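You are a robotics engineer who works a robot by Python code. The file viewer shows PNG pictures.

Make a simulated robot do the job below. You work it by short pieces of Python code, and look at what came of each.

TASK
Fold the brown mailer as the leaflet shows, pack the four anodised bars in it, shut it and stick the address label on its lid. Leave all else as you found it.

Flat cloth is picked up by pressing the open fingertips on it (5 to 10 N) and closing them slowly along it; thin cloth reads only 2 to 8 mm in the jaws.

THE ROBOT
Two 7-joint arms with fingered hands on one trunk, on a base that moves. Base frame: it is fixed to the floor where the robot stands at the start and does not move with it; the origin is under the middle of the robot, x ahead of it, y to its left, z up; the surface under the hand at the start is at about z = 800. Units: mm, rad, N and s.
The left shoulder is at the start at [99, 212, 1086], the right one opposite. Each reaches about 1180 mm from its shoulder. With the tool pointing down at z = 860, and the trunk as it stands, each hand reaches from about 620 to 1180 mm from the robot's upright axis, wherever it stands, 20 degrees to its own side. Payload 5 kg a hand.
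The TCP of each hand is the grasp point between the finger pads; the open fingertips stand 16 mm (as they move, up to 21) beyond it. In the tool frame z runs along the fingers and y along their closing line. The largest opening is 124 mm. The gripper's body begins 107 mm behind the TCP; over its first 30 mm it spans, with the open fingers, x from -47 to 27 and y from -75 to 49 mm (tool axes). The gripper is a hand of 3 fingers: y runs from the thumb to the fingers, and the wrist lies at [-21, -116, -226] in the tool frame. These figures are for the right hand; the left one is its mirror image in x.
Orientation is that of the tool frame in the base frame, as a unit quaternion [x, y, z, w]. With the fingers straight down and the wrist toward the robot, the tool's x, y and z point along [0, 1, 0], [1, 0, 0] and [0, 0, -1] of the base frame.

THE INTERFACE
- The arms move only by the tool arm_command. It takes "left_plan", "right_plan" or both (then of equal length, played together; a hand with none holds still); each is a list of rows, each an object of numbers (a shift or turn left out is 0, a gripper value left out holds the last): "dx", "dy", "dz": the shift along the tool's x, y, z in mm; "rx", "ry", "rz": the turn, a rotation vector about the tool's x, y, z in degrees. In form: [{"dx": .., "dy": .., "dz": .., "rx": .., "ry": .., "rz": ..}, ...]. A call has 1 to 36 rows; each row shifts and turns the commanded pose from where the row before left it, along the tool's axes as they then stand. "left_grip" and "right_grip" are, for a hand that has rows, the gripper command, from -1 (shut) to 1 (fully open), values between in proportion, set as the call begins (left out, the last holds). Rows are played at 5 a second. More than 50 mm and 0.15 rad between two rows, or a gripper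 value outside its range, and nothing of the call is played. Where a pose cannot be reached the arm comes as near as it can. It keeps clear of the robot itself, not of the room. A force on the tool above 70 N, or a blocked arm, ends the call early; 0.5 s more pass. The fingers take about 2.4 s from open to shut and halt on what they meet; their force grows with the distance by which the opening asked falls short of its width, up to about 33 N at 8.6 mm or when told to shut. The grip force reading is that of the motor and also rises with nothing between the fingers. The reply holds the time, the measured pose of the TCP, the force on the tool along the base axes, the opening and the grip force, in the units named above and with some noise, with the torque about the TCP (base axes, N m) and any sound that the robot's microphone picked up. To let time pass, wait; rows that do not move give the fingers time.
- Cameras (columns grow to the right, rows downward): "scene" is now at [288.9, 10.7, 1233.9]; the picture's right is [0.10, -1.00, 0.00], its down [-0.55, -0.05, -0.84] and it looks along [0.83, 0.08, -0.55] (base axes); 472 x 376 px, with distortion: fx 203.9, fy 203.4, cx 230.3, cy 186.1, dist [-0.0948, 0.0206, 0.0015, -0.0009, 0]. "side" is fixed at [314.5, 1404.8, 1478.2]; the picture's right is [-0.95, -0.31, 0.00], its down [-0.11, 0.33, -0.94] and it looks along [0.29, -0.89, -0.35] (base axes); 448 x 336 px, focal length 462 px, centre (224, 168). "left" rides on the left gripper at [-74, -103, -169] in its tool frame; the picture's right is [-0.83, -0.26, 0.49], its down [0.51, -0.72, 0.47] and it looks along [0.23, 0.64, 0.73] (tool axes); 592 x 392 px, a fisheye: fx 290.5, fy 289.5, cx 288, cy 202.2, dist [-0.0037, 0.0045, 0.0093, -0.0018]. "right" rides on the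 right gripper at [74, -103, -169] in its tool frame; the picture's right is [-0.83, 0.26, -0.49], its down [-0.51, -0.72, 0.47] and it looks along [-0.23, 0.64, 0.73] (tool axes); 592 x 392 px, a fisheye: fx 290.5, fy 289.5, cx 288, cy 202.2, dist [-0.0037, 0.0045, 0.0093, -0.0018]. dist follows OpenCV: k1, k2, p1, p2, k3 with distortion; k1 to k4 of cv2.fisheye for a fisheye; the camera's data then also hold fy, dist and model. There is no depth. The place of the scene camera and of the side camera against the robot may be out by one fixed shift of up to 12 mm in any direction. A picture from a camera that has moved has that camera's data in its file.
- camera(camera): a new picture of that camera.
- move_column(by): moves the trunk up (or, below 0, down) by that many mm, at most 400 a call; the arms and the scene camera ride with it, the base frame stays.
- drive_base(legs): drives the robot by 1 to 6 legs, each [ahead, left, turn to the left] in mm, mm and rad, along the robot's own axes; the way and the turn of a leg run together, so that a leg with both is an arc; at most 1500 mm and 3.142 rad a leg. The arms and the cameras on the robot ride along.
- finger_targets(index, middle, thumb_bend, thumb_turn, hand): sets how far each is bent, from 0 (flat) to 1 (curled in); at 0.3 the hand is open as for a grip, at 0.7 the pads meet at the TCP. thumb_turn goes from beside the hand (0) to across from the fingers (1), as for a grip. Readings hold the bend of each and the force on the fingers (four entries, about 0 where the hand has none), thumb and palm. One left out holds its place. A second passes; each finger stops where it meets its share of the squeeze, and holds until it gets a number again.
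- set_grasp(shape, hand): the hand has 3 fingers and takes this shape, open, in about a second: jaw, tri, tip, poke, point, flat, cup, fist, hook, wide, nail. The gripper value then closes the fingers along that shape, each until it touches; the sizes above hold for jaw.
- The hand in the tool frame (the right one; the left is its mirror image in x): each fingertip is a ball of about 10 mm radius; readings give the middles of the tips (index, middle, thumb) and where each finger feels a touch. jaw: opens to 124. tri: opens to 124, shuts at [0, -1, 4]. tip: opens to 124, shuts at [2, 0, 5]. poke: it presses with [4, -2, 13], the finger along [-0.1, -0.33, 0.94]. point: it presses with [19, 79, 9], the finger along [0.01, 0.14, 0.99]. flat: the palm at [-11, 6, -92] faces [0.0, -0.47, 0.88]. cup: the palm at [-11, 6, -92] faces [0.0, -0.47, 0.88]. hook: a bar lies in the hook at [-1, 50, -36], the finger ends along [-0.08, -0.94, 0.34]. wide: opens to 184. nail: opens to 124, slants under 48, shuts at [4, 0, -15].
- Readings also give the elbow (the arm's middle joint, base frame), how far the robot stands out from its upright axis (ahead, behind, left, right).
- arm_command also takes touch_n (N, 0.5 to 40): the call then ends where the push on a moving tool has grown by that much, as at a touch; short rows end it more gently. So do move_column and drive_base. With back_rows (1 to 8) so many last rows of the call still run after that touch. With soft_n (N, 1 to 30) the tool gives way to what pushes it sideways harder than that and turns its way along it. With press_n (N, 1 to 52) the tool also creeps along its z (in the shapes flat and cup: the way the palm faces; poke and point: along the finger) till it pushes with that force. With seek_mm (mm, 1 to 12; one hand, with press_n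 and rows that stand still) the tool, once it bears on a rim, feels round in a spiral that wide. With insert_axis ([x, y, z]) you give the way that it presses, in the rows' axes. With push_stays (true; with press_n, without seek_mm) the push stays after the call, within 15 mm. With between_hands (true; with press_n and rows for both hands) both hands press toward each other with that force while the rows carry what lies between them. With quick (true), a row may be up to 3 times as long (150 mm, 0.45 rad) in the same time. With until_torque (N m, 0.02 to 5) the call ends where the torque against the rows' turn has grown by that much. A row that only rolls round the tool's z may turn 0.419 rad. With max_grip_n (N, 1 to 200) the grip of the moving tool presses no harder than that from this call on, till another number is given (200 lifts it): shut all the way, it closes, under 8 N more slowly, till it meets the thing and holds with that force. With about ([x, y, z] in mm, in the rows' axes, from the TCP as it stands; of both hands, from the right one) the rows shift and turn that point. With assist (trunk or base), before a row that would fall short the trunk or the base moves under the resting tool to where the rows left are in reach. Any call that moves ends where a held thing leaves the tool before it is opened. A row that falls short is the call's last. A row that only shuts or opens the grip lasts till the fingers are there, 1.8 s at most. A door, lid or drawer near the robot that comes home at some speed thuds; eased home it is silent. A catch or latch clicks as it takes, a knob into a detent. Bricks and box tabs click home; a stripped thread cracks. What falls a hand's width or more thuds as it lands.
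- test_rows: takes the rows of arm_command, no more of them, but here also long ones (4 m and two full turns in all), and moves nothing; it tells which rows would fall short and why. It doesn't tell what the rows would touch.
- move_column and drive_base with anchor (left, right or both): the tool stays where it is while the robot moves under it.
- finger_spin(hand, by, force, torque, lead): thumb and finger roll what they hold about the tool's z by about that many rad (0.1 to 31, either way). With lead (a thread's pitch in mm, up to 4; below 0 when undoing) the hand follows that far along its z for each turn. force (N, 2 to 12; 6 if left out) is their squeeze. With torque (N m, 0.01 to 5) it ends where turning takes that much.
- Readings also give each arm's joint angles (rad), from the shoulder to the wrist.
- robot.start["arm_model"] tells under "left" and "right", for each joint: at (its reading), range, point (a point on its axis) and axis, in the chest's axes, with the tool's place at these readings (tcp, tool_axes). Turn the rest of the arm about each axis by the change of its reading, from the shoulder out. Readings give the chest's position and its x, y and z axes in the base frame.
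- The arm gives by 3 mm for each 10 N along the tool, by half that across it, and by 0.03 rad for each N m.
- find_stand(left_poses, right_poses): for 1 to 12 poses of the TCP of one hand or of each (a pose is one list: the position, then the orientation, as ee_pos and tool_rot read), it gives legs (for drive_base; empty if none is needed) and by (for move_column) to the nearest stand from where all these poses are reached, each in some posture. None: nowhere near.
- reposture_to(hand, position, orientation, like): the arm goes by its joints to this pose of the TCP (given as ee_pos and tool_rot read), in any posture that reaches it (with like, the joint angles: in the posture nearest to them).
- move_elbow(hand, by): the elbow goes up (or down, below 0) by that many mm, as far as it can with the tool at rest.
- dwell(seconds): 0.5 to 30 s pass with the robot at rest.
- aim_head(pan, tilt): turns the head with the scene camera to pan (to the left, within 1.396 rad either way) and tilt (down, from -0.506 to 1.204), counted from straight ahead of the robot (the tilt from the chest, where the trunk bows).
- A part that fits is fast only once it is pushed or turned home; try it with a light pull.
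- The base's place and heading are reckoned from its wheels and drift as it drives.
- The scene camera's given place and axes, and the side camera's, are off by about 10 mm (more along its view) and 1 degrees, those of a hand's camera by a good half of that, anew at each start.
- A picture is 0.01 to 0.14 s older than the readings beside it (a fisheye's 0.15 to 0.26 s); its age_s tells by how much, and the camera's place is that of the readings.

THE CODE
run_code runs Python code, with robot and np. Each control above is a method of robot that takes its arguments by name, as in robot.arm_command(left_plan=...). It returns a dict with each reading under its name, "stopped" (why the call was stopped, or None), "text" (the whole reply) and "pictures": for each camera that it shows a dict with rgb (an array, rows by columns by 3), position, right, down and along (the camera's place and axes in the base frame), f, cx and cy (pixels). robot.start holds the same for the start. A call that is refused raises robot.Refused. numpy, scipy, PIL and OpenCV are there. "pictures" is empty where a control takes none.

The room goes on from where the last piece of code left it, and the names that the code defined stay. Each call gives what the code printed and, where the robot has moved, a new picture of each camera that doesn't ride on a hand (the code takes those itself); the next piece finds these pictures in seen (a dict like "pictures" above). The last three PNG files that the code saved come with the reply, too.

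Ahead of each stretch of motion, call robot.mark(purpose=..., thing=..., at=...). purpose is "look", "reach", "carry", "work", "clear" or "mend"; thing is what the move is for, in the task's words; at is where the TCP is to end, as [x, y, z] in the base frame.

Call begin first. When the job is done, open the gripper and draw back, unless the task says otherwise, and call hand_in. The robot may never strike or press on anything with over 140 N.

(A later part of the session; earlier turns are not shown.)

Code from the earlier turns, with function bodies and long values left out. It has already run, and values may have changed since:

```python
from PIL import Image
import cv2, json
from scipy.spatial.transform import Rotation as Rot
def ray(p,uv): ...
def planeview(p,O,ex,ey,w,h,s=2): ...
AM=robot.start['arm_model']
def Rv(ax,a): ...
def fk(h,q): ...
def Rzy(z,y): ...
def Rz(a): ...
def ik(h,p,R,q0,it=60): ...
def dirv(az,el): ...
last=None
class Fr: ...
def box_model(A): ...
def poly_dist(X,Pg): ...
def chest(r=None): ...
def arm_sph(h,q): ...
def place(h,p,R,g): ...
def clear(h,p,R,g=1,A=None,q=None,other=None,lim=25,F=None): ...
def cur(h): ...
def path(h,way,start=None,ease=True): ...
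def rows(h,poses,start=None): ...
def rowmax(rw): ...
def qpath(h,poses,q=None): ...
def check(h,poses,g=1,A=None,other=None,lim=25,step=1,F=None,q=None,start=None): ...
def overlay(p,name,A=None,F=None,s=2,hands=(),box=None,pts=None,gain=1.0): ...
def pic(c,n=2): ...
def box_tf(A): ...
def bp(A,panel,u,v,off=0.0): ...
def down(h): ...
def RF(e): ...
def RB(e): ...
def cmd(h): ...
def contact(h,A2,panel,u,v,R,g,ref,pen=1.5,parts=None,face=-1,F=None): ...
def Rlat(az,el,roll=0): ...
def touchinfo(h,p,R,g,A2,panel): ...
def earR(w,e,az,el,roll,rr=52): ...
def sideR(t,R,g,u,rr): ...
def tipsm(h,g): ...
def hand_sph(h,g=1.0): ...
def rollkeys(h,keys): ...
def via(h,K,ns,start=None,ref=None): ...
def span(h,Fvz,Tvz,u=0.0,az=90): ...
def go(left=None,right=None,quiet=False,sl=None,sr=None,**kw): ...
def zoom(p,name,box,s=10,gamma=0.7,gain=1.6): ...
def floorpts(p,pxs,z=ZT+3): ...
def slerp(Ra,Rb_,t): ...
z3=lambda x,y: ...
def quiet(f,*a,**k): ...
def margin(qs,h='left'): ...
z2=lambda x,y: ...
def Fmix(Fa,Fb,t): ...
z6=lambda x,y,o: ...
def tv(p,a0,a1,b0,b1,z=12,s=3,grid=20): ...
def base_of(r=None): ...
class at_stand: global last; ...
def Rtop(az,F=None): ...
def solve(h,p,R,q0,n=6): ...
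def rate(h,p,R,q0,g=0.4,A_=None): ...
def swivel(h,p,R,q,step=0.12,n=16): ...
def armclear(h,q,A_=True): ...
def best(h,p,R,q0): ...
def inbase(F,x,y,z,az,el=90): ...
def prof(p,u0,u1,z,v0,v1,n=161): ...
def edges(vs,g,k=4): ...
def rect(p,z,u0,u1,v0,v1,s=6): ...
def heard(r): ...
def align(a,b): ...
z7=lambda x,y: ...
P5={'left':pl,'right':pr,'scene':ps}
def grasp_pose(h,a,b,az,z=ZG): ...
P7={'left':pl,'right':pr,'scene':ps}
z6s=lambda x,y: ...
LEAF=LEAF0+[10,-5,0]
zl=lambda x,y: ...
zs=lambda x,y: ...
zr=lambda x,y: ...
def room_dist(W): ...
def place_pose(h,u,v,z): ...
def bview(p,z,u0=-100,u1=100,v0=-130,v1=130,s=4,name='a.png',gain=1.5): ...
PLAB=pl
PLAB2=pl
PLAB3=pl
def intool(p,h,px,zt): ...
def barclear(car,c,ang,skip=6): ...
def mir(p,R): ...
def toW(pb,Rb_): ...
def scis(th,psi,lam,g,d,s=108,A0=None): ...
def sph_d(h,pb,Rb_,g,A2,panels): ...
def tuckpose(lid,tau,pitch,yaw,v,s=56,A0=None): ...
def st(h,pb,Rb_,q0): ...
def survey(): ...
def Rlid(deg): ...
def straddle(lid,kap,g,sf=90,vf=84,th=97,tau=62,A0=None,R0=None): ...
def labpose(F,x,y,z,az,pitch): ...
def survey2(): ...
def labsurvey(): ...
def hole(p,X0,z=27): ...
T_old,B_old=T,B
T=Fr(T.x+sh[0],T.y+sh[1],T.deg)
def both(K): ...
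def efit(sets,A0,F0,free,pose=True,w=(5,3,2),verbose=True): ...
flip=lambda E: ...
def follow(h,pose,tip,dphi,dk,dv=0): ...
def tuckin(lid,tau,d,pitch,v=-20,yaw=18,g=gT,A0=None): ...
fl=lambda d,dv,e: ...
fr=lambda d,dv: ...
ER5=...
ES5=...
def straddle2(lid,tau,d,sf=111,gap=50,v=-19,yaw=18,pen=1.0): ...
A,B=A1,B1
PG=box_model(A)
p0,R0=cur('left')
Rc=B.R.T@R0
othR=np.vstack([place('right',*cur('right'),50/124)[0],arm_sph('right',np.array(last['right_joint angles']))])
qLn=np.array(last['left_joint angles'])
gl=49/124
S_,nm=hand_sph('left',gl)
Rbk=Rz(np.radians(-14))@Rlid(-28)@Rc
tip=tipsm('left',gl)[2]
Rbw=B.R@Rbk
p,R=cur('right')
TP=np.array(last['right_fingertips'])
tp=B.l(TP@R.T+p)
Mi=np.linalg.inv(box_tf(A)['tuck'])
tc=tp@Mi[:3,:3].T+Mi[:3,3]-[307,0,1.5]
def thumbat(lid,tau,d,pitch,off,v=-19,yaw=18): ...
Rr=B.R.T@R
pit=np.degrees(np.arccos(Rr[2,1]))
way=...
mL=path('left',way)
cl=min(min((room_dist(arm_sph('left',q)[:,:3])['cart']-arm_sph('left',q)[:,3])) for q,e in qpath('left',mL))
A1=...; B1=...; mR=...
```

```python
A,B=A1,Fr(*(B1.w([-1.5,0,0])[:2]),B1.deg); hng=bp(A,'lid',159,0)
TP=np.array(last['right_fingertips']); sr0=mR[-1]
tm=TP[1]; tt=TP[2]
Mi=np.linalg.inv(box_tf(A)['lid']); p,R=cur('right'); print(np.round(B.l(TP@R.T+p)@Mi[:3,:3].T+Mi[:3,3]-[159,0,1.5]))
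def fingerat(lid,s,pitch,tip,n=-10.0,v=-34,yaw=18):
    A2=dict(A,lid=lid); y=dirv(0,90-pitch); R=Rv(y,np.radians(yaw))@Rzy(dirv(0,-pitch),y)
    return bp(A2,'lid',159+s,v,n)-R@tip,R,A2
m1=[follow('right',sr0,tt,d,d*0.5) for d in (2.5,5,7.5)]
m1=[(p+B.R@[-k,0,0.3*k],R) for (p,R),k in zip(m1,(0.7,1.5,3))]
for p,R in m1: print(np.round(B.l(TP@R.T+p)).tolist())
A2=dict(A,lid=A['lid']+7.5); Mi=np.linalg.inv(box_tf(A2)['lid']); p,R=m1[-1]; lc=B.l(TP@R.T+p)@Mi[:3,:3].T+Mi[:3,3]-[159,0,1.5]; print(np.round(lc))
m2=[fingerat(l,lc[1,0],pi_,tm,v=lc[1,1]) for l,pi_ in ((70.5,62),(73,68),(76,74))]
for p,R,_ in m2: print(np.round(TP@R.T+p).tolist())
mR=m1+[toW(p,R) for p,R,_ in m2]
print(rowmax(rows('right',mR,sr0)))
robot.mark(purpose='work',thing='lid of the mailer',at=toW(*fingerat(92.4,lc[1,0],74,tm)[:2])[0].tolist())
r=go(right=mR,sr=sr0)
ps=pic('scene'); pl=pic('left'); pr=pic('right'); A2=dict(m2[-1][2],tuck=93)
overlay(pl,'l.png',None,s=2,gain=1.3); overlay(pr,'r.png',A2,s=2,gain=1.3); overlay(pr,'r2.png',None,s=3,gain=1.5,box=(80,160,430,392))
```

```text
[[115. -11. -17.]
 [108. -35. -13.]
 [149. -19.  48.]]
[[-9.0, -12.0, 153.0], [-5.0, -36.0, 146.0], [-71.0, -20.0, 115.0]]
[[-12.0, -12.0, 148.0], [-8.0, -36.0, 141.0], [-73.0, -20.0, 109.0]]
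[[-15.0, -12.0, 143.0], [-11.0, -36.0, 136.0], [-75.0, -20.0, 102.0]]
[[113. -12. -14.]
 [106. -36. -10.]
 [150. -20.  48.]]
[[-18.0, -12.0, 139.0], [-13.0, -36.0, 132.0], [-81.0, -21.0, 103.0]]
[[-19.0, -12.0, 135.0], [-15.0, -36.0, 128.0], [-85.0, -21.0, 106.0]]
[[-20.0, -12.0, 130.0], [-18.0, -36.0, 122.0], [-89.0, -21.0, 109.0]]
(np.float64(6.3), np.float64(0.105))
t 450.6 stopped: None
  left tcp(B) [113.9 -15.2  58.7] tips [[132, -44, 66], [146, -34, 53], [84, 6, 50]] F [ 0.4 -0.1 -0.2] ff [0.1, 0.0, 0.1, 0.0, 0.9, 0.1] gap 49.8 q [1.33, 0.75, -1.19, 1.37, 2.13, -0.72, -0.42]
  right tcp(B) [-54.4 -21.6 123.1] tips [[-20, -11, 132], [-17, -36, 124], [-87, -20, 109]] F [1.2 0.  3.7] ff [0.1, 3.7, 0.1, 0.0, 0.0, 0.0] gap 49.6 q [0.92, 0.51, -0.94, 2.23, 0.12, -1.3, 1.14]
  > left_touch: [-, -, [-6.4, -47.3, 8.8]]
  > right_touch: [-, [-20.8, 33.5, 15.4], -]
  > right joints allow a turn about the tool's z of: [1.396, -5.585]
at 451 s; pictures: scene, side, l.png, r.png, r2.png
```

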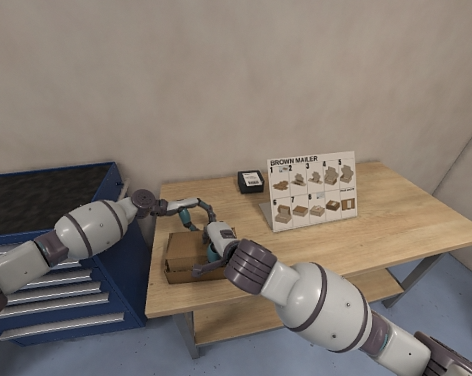

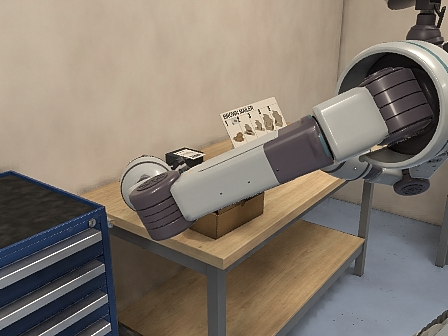

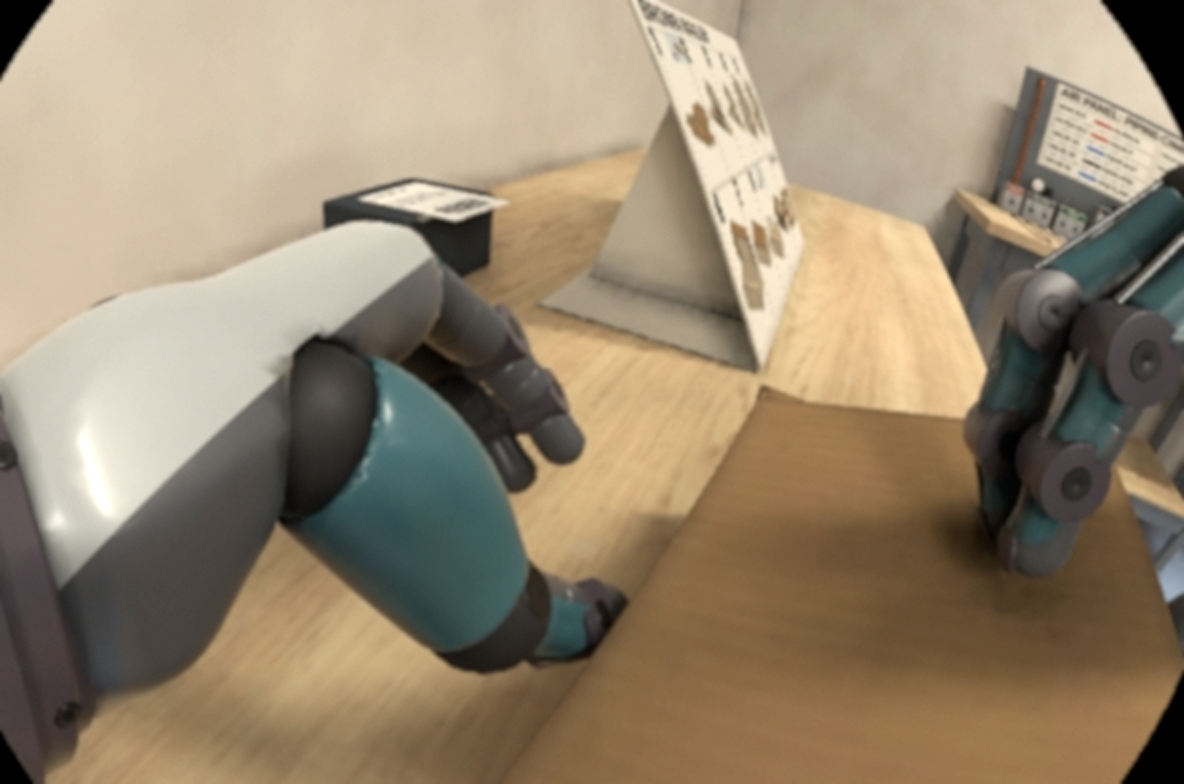

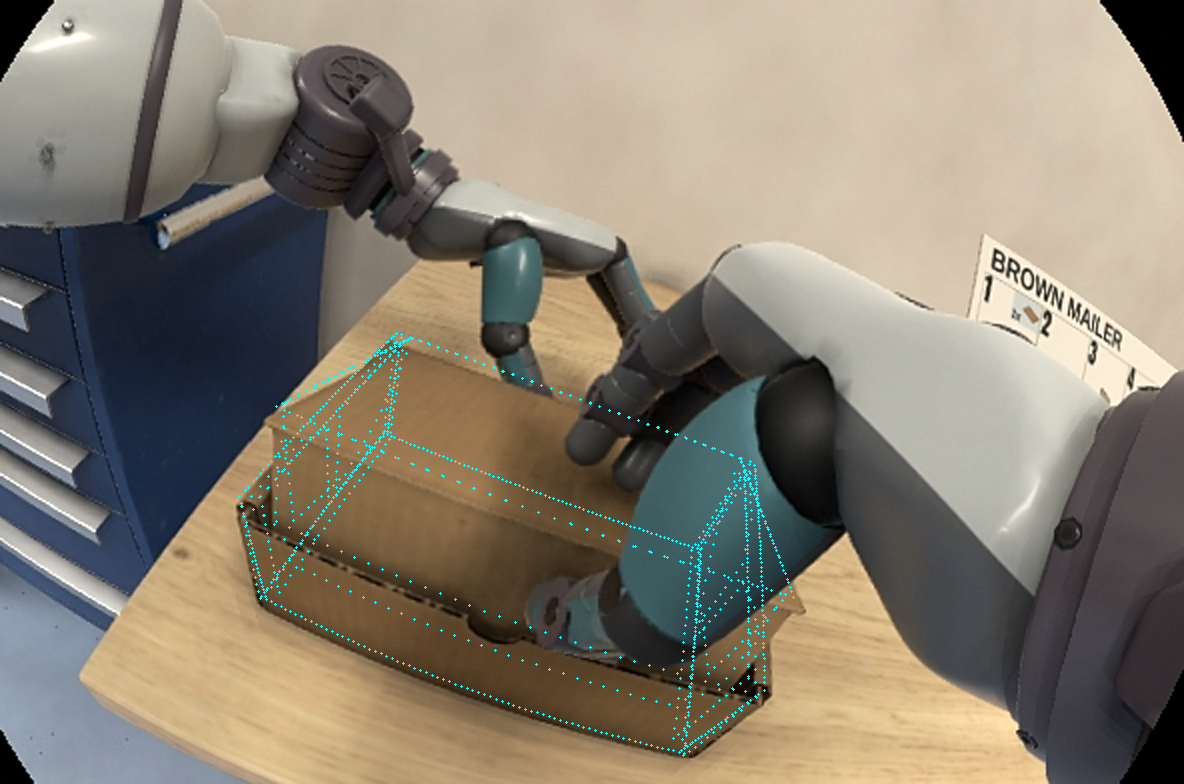

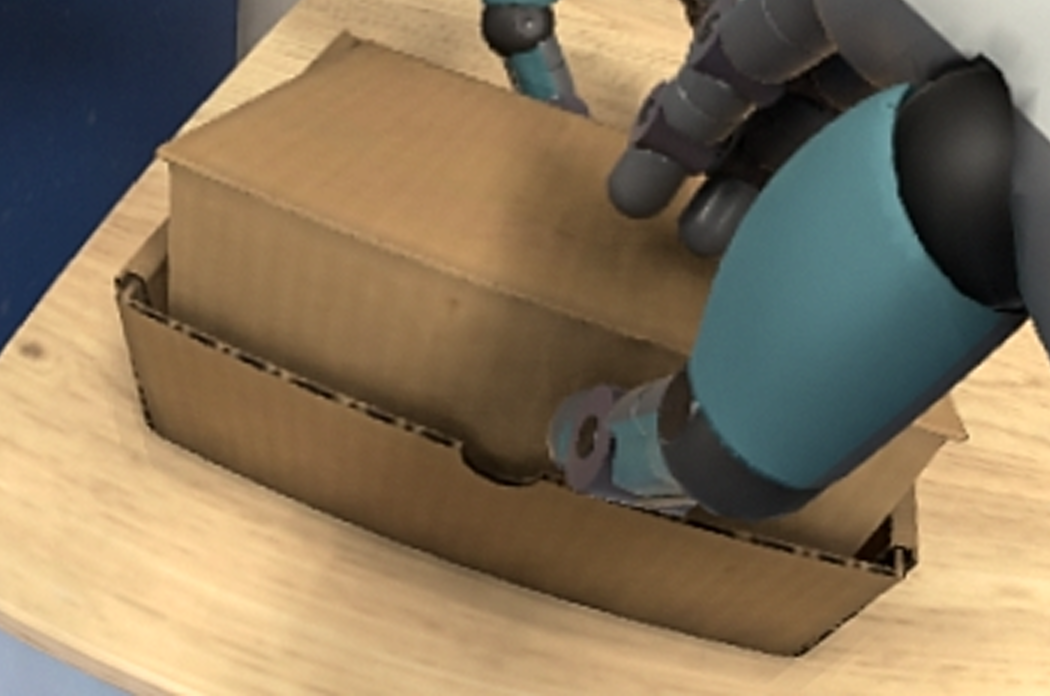

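```python
tm2=tm+[0,10,0]
m3=[fingerat(78,106,75,tm+[0,5,0],v=-36),fingerat(81,106,76,tm2,v=-36),fingerat(85,106,76,tm2,v=-36),fingerat(89,106,76,tm2,v=-36),fingerat(92.4,106,76,tm2,v=-36),fingerat(96,106,76,tm2,v=-36),fingerat(99,106,76,tm2,v=-36)]
s3=mR[-1]; mR=[toW(p,R) for p,R,_ in m3]
r=go(right=mR,sr=s3,right_grip=70/62-1,touch_n=8)
ps=pic('scene'); pl=pic('left'); pr=pic('right')
overlay(pl,'l.png',None,s=2,gain=1.3); overlay(pr,'r2.png',None,s=3,gain=1.5,box=(60,130,430,392))
```

```text
t 453.3 stopped: stopped in row 7 (right hand): the force on the tool changed by as much as was asked; the commanded pose now lies on the row's line, as far along as the tool got
  left tcp(B) [113.8 -15.   59. ] tips [[132, -44, 67], [146, -34, 53], [87, 6, 49]] F [0.7 0.3 0.4] ff [0.1, 0.0, 0.0, 0.0, 0.0, 0.0] gap 49.4 q [1.33, 0.75, -1.19, 1.37, 2.13, -0.72, -0.42]
  right tcp(B) [-72.7 -20.7  90.1] tips [[-29, -10, 100], [-29, -34, 92], [-116, -19, 74]] F [-0.2 -0.2  4.6] ff [0.0, 4.2, 0.1, 0.0, 0.0, 0.0] gap 69.4 q [0.87, 0.53, -0.96, 2.23, 0.09, -1.27, 1.15]
  > right_touch: [-, [-22.1, 41.2, 15.8], -]
  > right joints allow a turn about the tool's z of: [1.396, -1.222]
  > stopped in row 7 (right hand): the force on the tool changed by as much as was asked; the commanded pose now lies on the row's line, as far along as the tool got
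at 453 s; pictures: scene, side, l.png, r2.png
```

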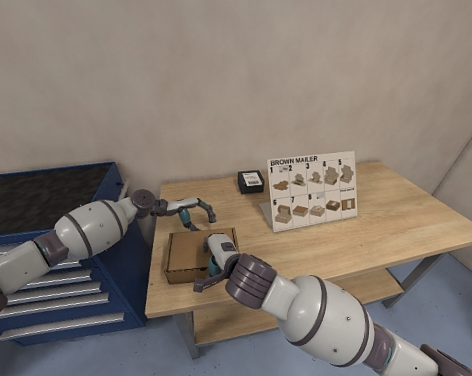

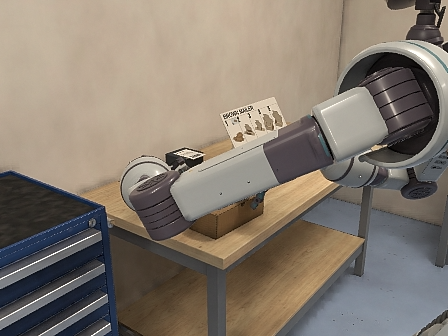

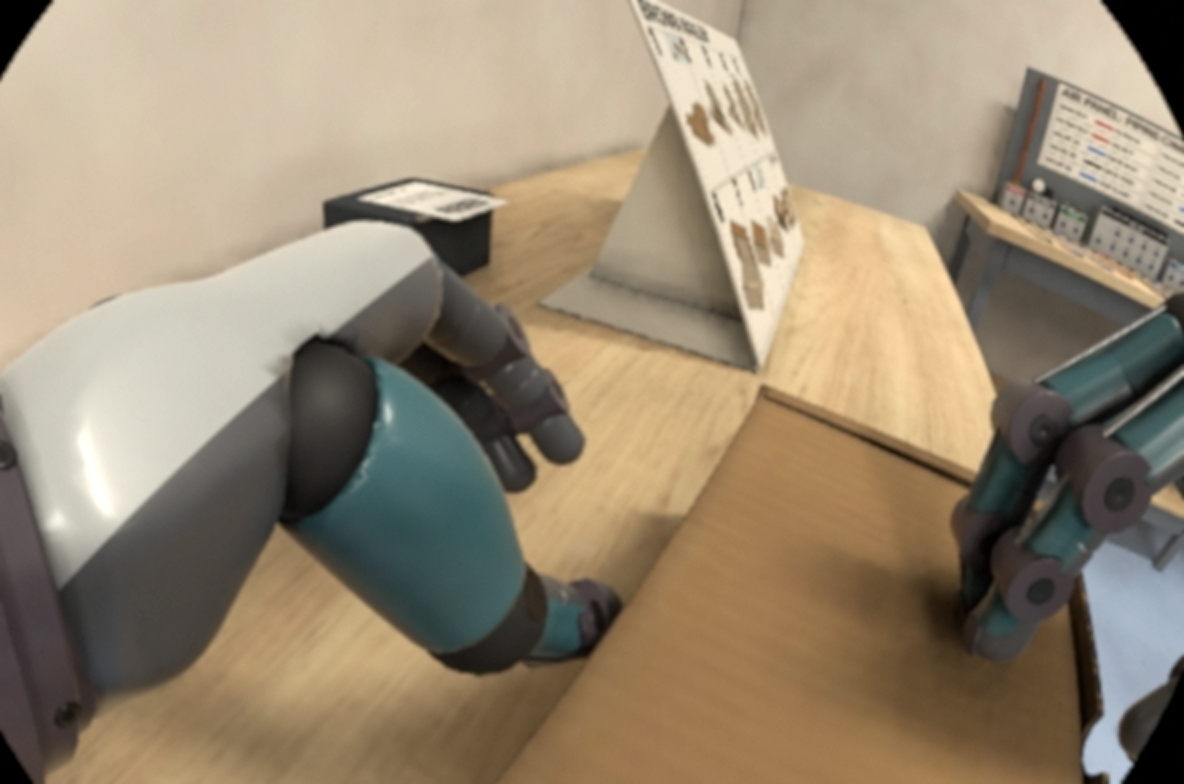

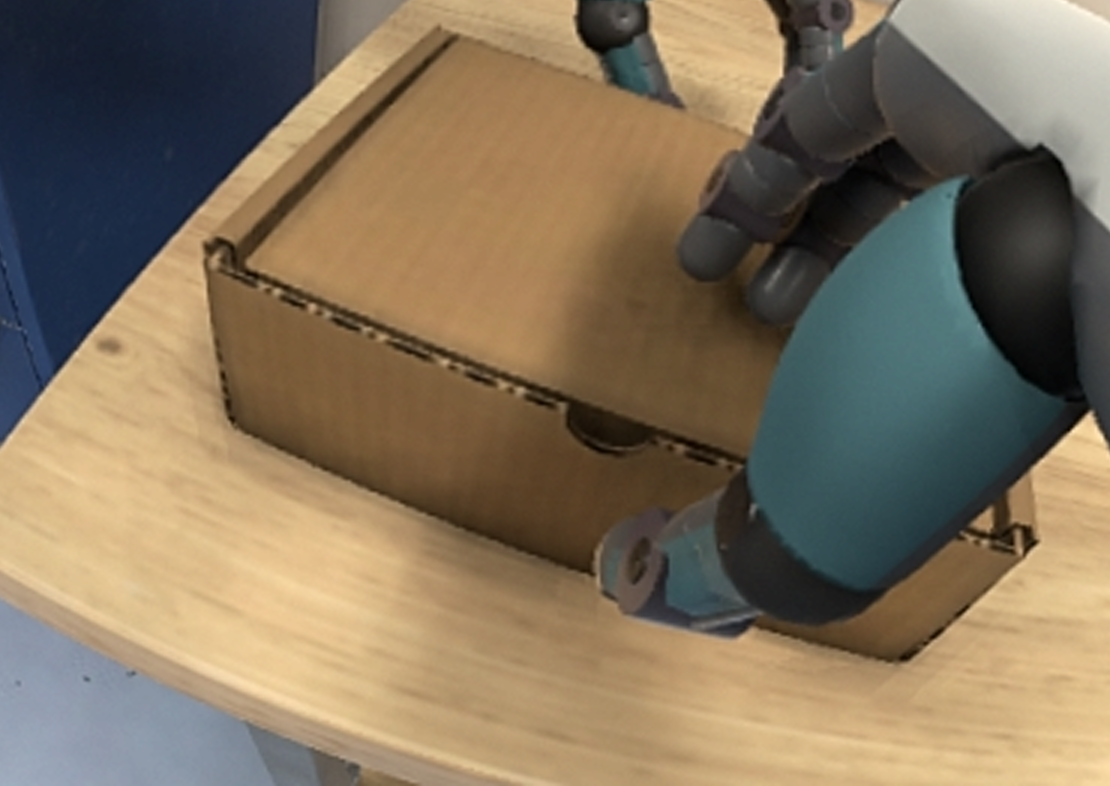

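```python
C={'FR':[(752,231),(695,112),(652,26)],'FL':[(802,306),(751,175),(711,70)],'BL':[(627,395),(535,292),(466,212)],'BR':[(598,308),(516,208),(458,141)]}
def tri2(obs):
    Am=np.zeros((3,3)); b=np.zeros(3)
    for p,px in obs:
        d=np.ravel(ray(p,px)); d=d/np.linalg.norm(d); M=np.eye(3)-np.outer(d,d); Am+=M; b+=M@p['position']
    return np.linalg.solve(Am,b)
for k,v in C.items():
    print(k,np.round(T_old.l(tri2([(p,(x/2-.25,y/2-.25)) for p,(x,y) in zip((PLAB,PLAB2,PLAB3),v)])),1))
def tview(p,F,a0,a1,b0,b1,z,s=4,gain=1.2):
    im=planeview(p,F.w([a1,b1,z]),-F.R[:,1],-F.R[:,0],b1-b0,a1-a0,s)
    im=np.ascontiguousarray(np.clip(im.astype(float)*gain,0,255).astype(np.uint8))
    for u in range(int(np.ceil(a0/20))*20,a1,20):
        y=int((a1-u)*s); cv2.line(im,(0,y),(im.shape[1],y),(0,200,200),1); cv2.putText(im,str(u),(2,y-2),0,0.4,(255,255,0),1)
    for v in range(int(np.ceil(b0/20))*20,b1,20):
        x=int((b1-v)*s); cv2.line(im,(x,0),(x,im.shape[0]),(0,200,200),1); cv2.putText(im,str(v),(x+2,12),0,0.4,(255,255,0),1)
    return im
Image.fromarray(np.hstack([tview(p,T_old,470,650,-560,-400,75,3) for p in (PLAB,PLAB2,PLAB3)])).save('a.png')
Image.fromarray(np.hstack([cv2.resize(P5['right']['rgb'],None,fx=1.3,fy=1.3),cv2.resize(P7['right']['rgb'],None,fx=1.3,fy=1.3)])).save('b.png')
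zoom(PLAB3,'c.png',(280,0,380,90),s=9,gamma=0.7,gain=1.4)
```

```text
FR [ 487.9 -505.9   75. ]
FL [ 490.9 -433.8   74.2]
BL [ 603.  -436.9   75.6]
BR [ 600.6 -514.    75.1]
at 453 s; pictures: a.png, b.png, c.png
```

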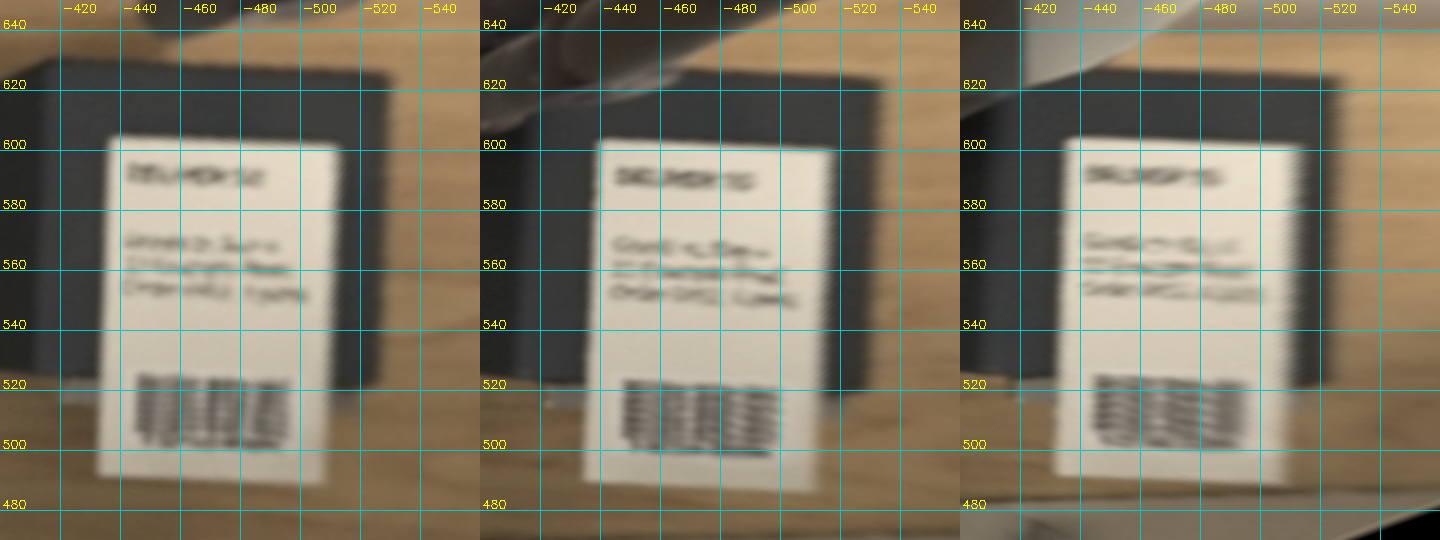

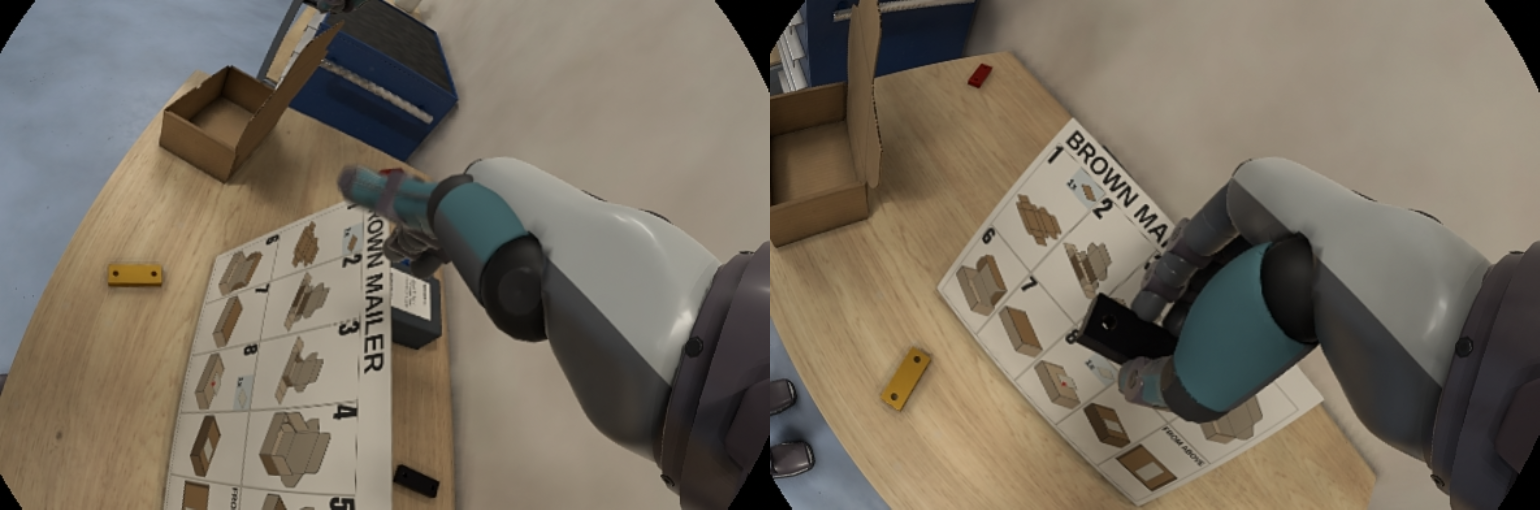

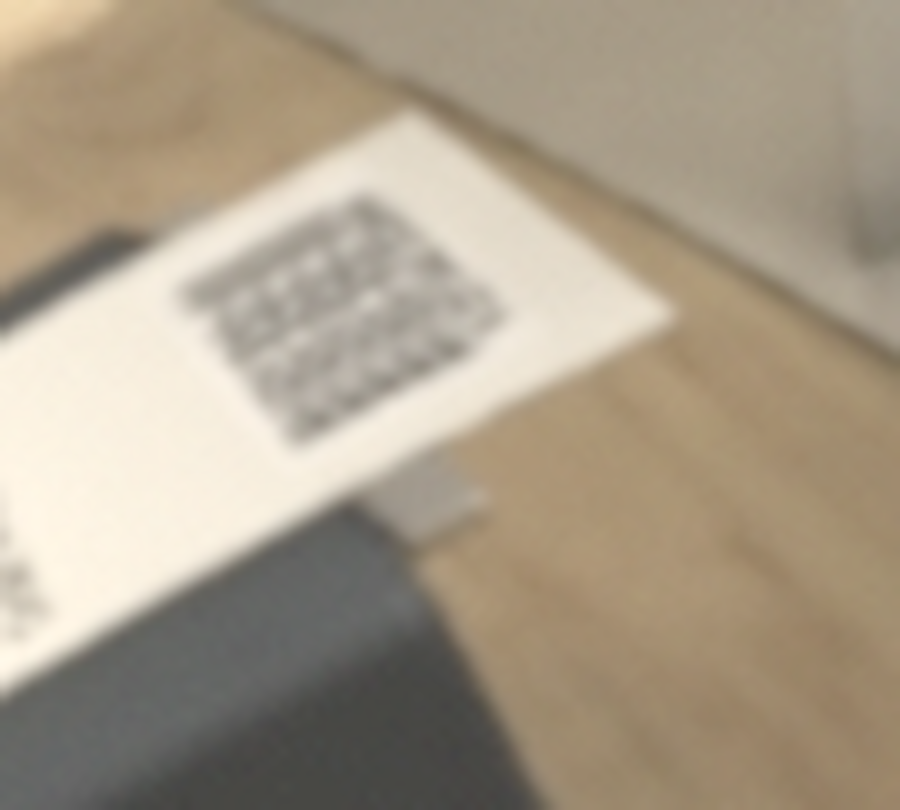

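```python
print(np.round(LEAF))
p=P7['right']; zoom(p,'a.png',(255,320,325,390),s=12,gamma=0.8,gain=1.3)
zoom(P5['right'],'b.png',(120,300,200,392),s=9,gamma=0.8,gain=1.3)
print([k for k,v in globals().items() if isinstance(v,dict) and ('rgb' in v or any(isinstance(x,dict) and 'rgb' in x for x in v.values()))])
```

```text
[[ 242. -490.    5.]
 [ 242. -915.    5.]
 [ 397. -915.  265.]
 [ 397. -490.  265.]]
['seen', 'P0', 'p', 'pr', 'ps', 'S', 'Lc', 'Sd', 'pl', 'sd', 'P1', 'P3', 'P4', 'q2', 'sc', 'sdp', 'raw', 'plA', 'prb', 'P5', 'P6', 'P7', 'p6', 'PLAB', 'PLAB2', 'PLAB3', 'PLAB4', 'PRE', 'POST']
at 453 s; pictures: a.png, b.png
```

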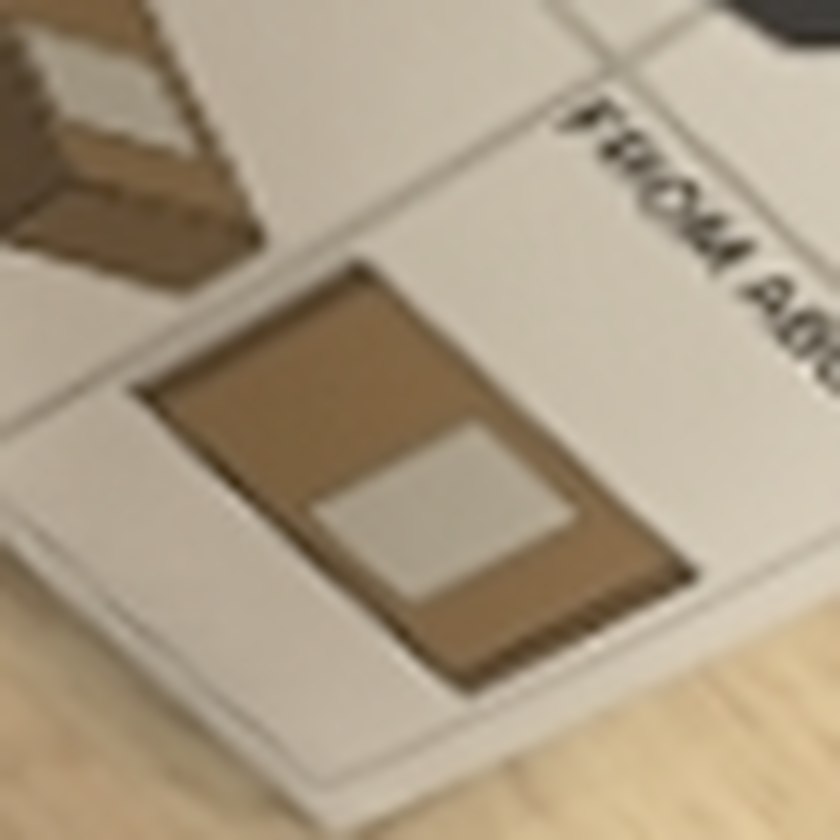

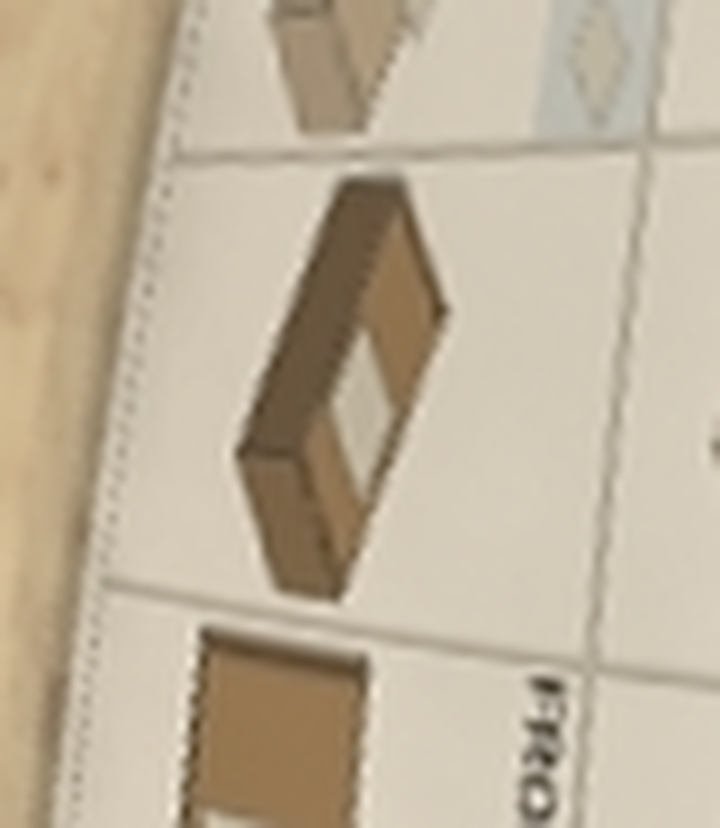

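```python
p=P7['right']
px=lambda x,y:(255+(x+0.5)/12-0.5,320+(y+0.5)/12-0.5)
def nrmpt(p,q):
    d=np.ravel(ray(p,q)); return [d@p['right']/(d@p['along']),d@p['down']/(d@p['along'])]
src=np.float32([nrmpt(p,px(*q)) for q in ((130,388),(360,256),(702,574),(470,697))])
dst=np.float32([(-81,120),(81,120),(81,-120),(-81,-120)])
Hh=cv2.getPerspectiveTransform(src,dst)
lab=cv2.perspectiveTransform(np.float32([[nrmpt(p,px(*q)) for q in ((308,510),(476,418),(580,516),(411,604))]]),Hh)[0]; print(np.round(lab,1),lab.mean(0))
# poses for the label pinch, thumb on top
def labR(az,pitch,F=None): return (F or T).R@Rzy(dirv(az,-pitch),[0,0,-1])
qLn=np.array(last['left_joint angles']); cp,cR=chest(); Lr=np.array(AM['left']['range'])
for az,pitch in ((-2,10),(-10,10),(-18,10),(-26,10),(-10,16)):
    R=labR(az,pitch); pT=T.w([501,-462,75])-R@[0,0,5]
    for q0 in ([1.4,0,-0.8,0.8,0.4,-0.95,-2.7],[1.6,0.06,-1.39,0.81,0.78,-0.81,-2.5],[1.4,0,-0.8,0.8,-2.7,0.95,0.4]):
        q,e=ik('left',cR.T@(pT-cp),cR.T@R,np.array(q0,float),200); m=np.minimum(q-Lr[:,0],Lr[:,1]-q).min()
        print(az,pitch,np.round(q,2),round(e,1),round(m,2),clear('left',pT,R,24/124,dict(A,lid=92.4,tuck=90),q,None,45))
print(np.round(T.l(B.o)),B.deg-T.deg)
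```

```text
[[-59.9  16.8]
 [ 57.3  16.4]
 [ 56.3 -58.1]
 [-60.3 -56.5]] [ -1.6518221 -20.370926 ]
-2 10 [ 1.44 -0.21 -0.86  0.61  0.03 -1.04 -2.17] 0.0 0.19 ['bench:idx:21', 'leaflet:wrist:-24', 'disp:idx_tip:11', 'label:thb_tip:8']
-2 10 [ 1.59 -0.14 -1.41  0.61  0.49 -0.99 -1.96] 0.0 0.26 ['bench:idx:21', 'leaflet:wrist:-24', 'disp:idx_tip:11', 'label:thb_tip:8']
-2 10 [ 1.52 -0.16 -1.17  0.61 -2.85  1.02  1.09] 0.1 0.01 ['bench:idx:21', 'leaflet:wrist:-24', 'disp:idx_tip:11', 'label:thb_tip:8']
-10 10 [ 1.39 -0.13 -0.86  0.74  0.11 -1.02 -2.32] 0.0 0.27 ['bench:idx:21', 'leaflet:wrist:-2', 'disp:idx_tip:10', 'label:thb_tip:8']
-10 10 [ 1.58 -0.04 -1.42  0.74  0.53 -0.95 -2.07] 0.1 0.36 ['bench:idx:21', 'leaflet:wrist:-2', 'disp:idx_tip:10', 'label:thb_tip:8']
-10 10 [ 1.47 -0.08 -1.1   0.75 -2.85  1.    0.93] 0.2 0.02 ['bench:idx:21', 'leaflet:wrist:-2', 'disp:idx_tip:10', 'label:thb_tip:8']
-18 10 [ 1.37 -0.07 -0.86  0.83  0.22 -0.98 -2.49] 0.2 0.33 ['bench:idx:21', 'leaflet:wrist:20', 'disp:idx_tip:8', 'label:thb_tip:8']
-18 10 [ 1.58  0.03 -1.42  0.83  0.6  -0.88 -2.2 ] 0.1 0.43 ['bench:idx:21', 'leaflet:wrist:20', 'disp:idx_tip:8', 'label:thb_tip:8']
-18 10 [ 1.4  -0.05 -0.95  0.83 -2.86  0.97  0.7 ] 0.0 0.0 ['bench:idx:21', 'leaflet:wrist:20', 'disp:idx_tip:8', 'label:thb_tip:8']
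-26 10 [ 1.35 -0.02 -0.85  0.88  0.34 -0.94 -2.67] 0.1 0.33 ['bench:idx:21', 'leaflet:wrist:42', 'disp:idx_tip:7', 'label:thb_tip:8']
-26 10 [ 1.57  0.08 -1.41  0.88  0.69 -0.81 -2.37] 0.0 0.48 ['bench:idx:21', 'leaflet:wrist:42', 'disp:idx_tip:7', 'label:thb_tip:8']
-26 10 [ 1.35 -0.02 -0.85  0.88 -2.8   0.94  0.47] 0.1 0.06 ['bench:idx:21', 'leaflet:wrist:42', 'disp:idx_tip:7', 'label:thb_tip:8']
-10 16 [ 1.44 -0.16 -0.84  0.67  0.21 -1.07 -2.4 ] 0.0 0.24 ['bench:idx:27', 'leaflet:wrist:-5', 'disp:thb_tip:9', 'label:thb_tip:6']
-10 16 [ 1.61 -0.08 -1.39  0.67  0.67 -0.99 -2.19] 0.0 0.33 ['bench:idx:27', 'leaflet:wrist:-5', 'disp:thb_tip:9', 'label:thb_tip:6']
-10 16 [ 1.46 -0.14 -0.93  0.67 -2.86  1.07  0.78] 0.1 0.01 ['bench:idx:27', 'leaflet:wrist:-5', 'disp:thb_tip:9', 'label:thb_tip:6']
[ 168. -194.    0.] -4.710845891532291
at 453 s; pictures: none, as the robot has not moved
```

```python
Ash=dict(A,lid=92.6,tuck=89,dustL=90,dustR=90); PG=box_model(Ash)
pR,RR0=cur('right'); pL,RL0=cur('left')
Rw=Rtop(75,B); pw=B.w([40,-135,165])
oR=path('right',[(3,pR+[0,0,32],None),(10,pw,Rw)])
Rpre=labR(-22,10)
oL=path('left',[(3,pL+B.R@[28,0,22],None),(6,B.w([215,-10,185]),slerp(RL0,Rpre,0.22))])
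check('right',oR,0.5,Ash,None,lim=15); qe=check('left',oL,49/124,Ash,place('right',pw,Rw,0.1)[0],lim=25)
print(np.degrees(Rot.from_matrix(RL0.T@Rpre).magnitude()))
ppre=T.w([501,-462,75])-Rpre@[0,0,5]-T.R@dirv(-22,-10)*55
o2=path('left',[(10,T.w([430,-360,160]),slerp(RL0,Rpre,0.68)),(10,ppre,Rpre)],start=oL[-1])
check('left',o2,30/124,Ash,place('right',pw,Rw,0.1)[0],lim=30,q=qe,start=oL[-1])
for q,e in qpath('left',oL+o2)[::4]: print(np.round(q,2),round(e,1))
```

```text
right 13 rows, max (np.float64(24.3), np.float64(0.196))
   0 ['lid:mid_tip:1']  
   q end [ 1.5   0.65 -1.12  1.68  1.54 -1.19 -0.54] elbow [-173. -709.  322.]
left 9 rows, max (np.float64(28.7), np.float64(0.161))
   0 ['back:thb_tip:0', 'lid:thb:2']  
   1 ['back:thb_tip:11', 'lid:thb:11']  
   2 ['back:thb_tip:22', 'lid:thb:22']  
   q end [ 1.44  0.77 -1.2   1.33  2.25 -0.52  0.16] elbow [-21. 276. 316.]
174.493133541907
left 20 rows, max (np.float64(20.0), np.float64(0.187))
   7 []  j5 near limit
   8 []  j5 near limit
   9 ['other:wrist:11'] IK! j3 near limit
   10 ['other:wrist:-10'] IK! j3 near limit
   11 ['other:wrist:-34'] IK! j3 near limit
   12 ['other:wrist:-58'] IK! j3 near limit
   13 ['other:wrist:-60'] IK! j3 near limit
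   14 ['other:wrist:-41'] IK! j3 near limit
   15 ['other:wrist:-31'] IK! j3 near limit
   16 ['label:idx_tip:28', 'other:wrist:-21'] IK! j3 near limit
   17 ['label:idx_tip:28', 'other:arm:-13'] IK! j3 near limit
   18 ['label:idx_tip:29', 'other:arm:-14'] IK! j3 near limit
   19 ['bench:idx:29', 'label:idx_tip:29', 'other:arm:-14'] IK! j3 near limit
   q end [ 2.08  0.05 -2.57  1.14  2.86  0.1   2.9 ] elbow [ 72. -51. 512.]
[ 1.34  0.75 -1.19  1.36  2.13 -0.72 -0.42] 0.0
[ 1.4   0.72 -1.17  1.28  2.18 -0.74 -0.29] 0.0
[ 1.44  0.77 -1.2   1.33  2.25 -0.52  0.16] 0.2
[ 1.53  0.76 -1.43  1.41  2.23 -0.2   0.61] 0.2
[ 1.95  0.54 -2.13  1.49  2.85  0.43  1.11] 0.1
[ 2.14  0.2  -2.57  1.4   2.86  0.51  2.09] 30.5
[ 2.1   0.1  -2.57  1.25  2.86  0.28  2.62] 64.1
[ 2.08  0.05 -2.57  1.14  2.86  0.1   2.9 ] 72.5
at 453 s; pictures: none, as the robot has not moved
```

```python
q1,e=ik('left',cR.T@(ppre-cp),cR.T@Rpre,np.array([1.58,0.06,-1.42,0.9,0.65,-0.85,-2.3]),100)
Rt=lambda t: cR@fk('left',qLn+(q1-qLn)*t)[1]
Rfix=lambda t: slerp(RL0@Rt(0).T,np.eye(3),t)@Rt(t)
wayL=[(3,pL+B.R@[28,0,22],Rfix(0.0)),(6,B.w([215,-15,175]),Rfix(0.2)),(6,T.w([425,-290,195]),Rfix(0.45)),(6,T.w([435,-370,165]),Rfix(0.7)),(5,T.w([440,-425,120]),Rfix(0.9)),(4,ppre,Rpre)]
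aL=path('left',wayL)
oR=path('right',[(3,pR+[0,0,32],None),(13,pw,Rw)])
othR=[place('right',*oR[min(i,len(oR)-1)],0.1)[0] for i in range(len(aL))]
qe=check('left',aL,45/124,Ash,othR,lim=28); check('right',oR,0.5,Ash,None,lim=15)
print(np.round(q1,2))
```

```text
left 30 rows, max (np.float64(24.1), np.float64(0.142))
   0 ['back:thb:1', 'lid:thb:3']  
   1 ['back:thb:12', 'lid:thb:12']  
   2 ['back:thb:24', 'lid:thb:24']  
   23 ['other:wrist:12']  
   24 ['other:wrist:-5']  
   25 ['other:arm:-19']  
   26 ['other:arm:-34']  
   27 ['other:arm:-45']  
   28 ['other:arm:-57']  
   29 ['bench:idx:25', 'other:arm:-62']  
   q end [ 1.8   0.16 -1.88  1.14  0.79 -0.8  -1.88] elbow [ 69. -13. 399.]
right 16 rows, max (np.float64(18.8), np.float64(0.152))
   0 ['lid:mid_tip:2']  
   q end [ 1.49  0.65 -1.1   1.68  1.53 -1.2  -0.54] elbow [-174. -708.  318.]
[ 1.55  0.18 -1.43  1.14  0.57 -0.96 -2.15]
at 453 s; pictures: none, as the robot has not moved
```

```python
Rw=Rtop(60,B); pw=B.w([-70,-225,150])
oR=path('right',[(3,pR+[0,0,36],None),(10,pw,Rw)])
othR=[np.vstack([place('right',*oR[min(i,len(oR)-1)],0.1)[0],arm_sph('right',qpath('right',oR)[min(i,len(oR)-1)][0])]) for i in range(len(aL))]
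qe=check('left',aL,45/124,Ash,othR,lim=40); check('right',oR,0.5,Ash,None,lim=15)
assert rowmax(rows('right',oR))[1]<0.15
robot.mark(purpose='clear',thing='lid of the mailer',at=pw.tolist())
r=go(left=aL[:13],right=oR,left_grip=32/92-1)
ps=pic('scene'); pl=pic('left'); pr=pic('right')
zoom(ps,'s.png',(140,200,270,300),s=8,gamma=0.9,gain=1.3); overlay(pl,'l.png',None,s=2,gain=1.3); overlay(pr,'r.png',None,s=2,gain=1.3)
```

```text
left 30 rows, max (np.float64(24.1), np.float64(0.142))
   0 ['bench:thb_tip:37', 'cart:arm:37', 'floor:thb_tip:37', 'back:thb:1', 'lid:thb:3']  
   1 ['cart:arm:38', 'back:thb:12', 'lid:thb:12']  
   2 ['back:thb:24', 'lid:thb:24']  
   3 ['back:thb_tip:35', 'lid:thb_tip:35']  
   26 ['label:idx_tip:37']  
   27 ['bench:idx:39', 'label:idx_tip:34']  
   28 ['bench:idx:29', 'label:idx_tip:33']  
   29 ['bench:idx:25', 'label:idx_tip:33']  
   q end [ 1.8   0.16 -1.88  1.14  0.79 -0.8  -1.88] elbow [ 69. -13. 399.]
right 13 rows, max (np.float64(30.4), np.float64(0.159))
   0 ['lid:mid_tip:3']  
   q end [ 1.32  0.97 -1.03  2.04  1.39 -1.08 -0.23] elbow [-310. -798.  324.]
Traceback (most recent call last):
  File "code219", line 5, in <module>
    assert rowmax(rows('right',oR))[1]<0.15
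           ^^^^^^^^^^^^^^^^^^^^^^^^^^^^^^^^
AssertionError
at 453 s; pictures: none, as the robot has not moved
```

```python
Rw=Rtop(52,B)
oR=path('right',[(3,pR+[0,0,36],slerp(RR0,Rw,0.08)),(10,pw,Rw)]); print(rowmax(rows('right',oR)))
robot.mark(purpose='clear',thing='lid of the mailer',at=pw.tolist())
r=go(left=aL[:13],right=oR,left_grip=32/92-1)
ps=pic('scene'); pl=pic('left'); pr=pic('right')
zoom(ps,'s.png',(140,200,270,300),s=8,gamma=0.9,gain=1.3); overlay(pl,'l.png',None,s=2,gain=1.3); overlay(pr,'r.png',None,s=2,gain=1.3)
```

```text
(np.float64(30.4), np.float64(0.123))
t 457.2 stopped: None
  left tcp(B) [252.8 -50.2 192.4] tips [[246, -76, 187], [269, -76, 192], [254, -23, 189]] F [ 0.5  0.1 -0.5] ff [0.0, 0.1, 0.0, 0.0, 0.0, 0.0] gap 32.5 q [1.73, 0.5, -1.3, 1.12, 1.76, -1.04, -1.08]
  right tcp(B) [ -67.6 -226.2  149.1] tips [[-46, -184, 144], [-27, -201, 144], [-97, -262, 145]] F [0.1 0.9 0.7] ff [0.0, 0.0, 0.0, 0.1, 0.0, 0.0] gap 69.9 q [1.26, 0.96, -0.97, 2.07, 1.27, -1.11, -0.06]
  > left joints allow a turn about the tool's z of: [1.222, -4.014]
  > right joints allow a turn about the tool's z of: [2.618, -3.142]
at 457 s; pictures: scene, side, s.png, l.png, r.png
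```

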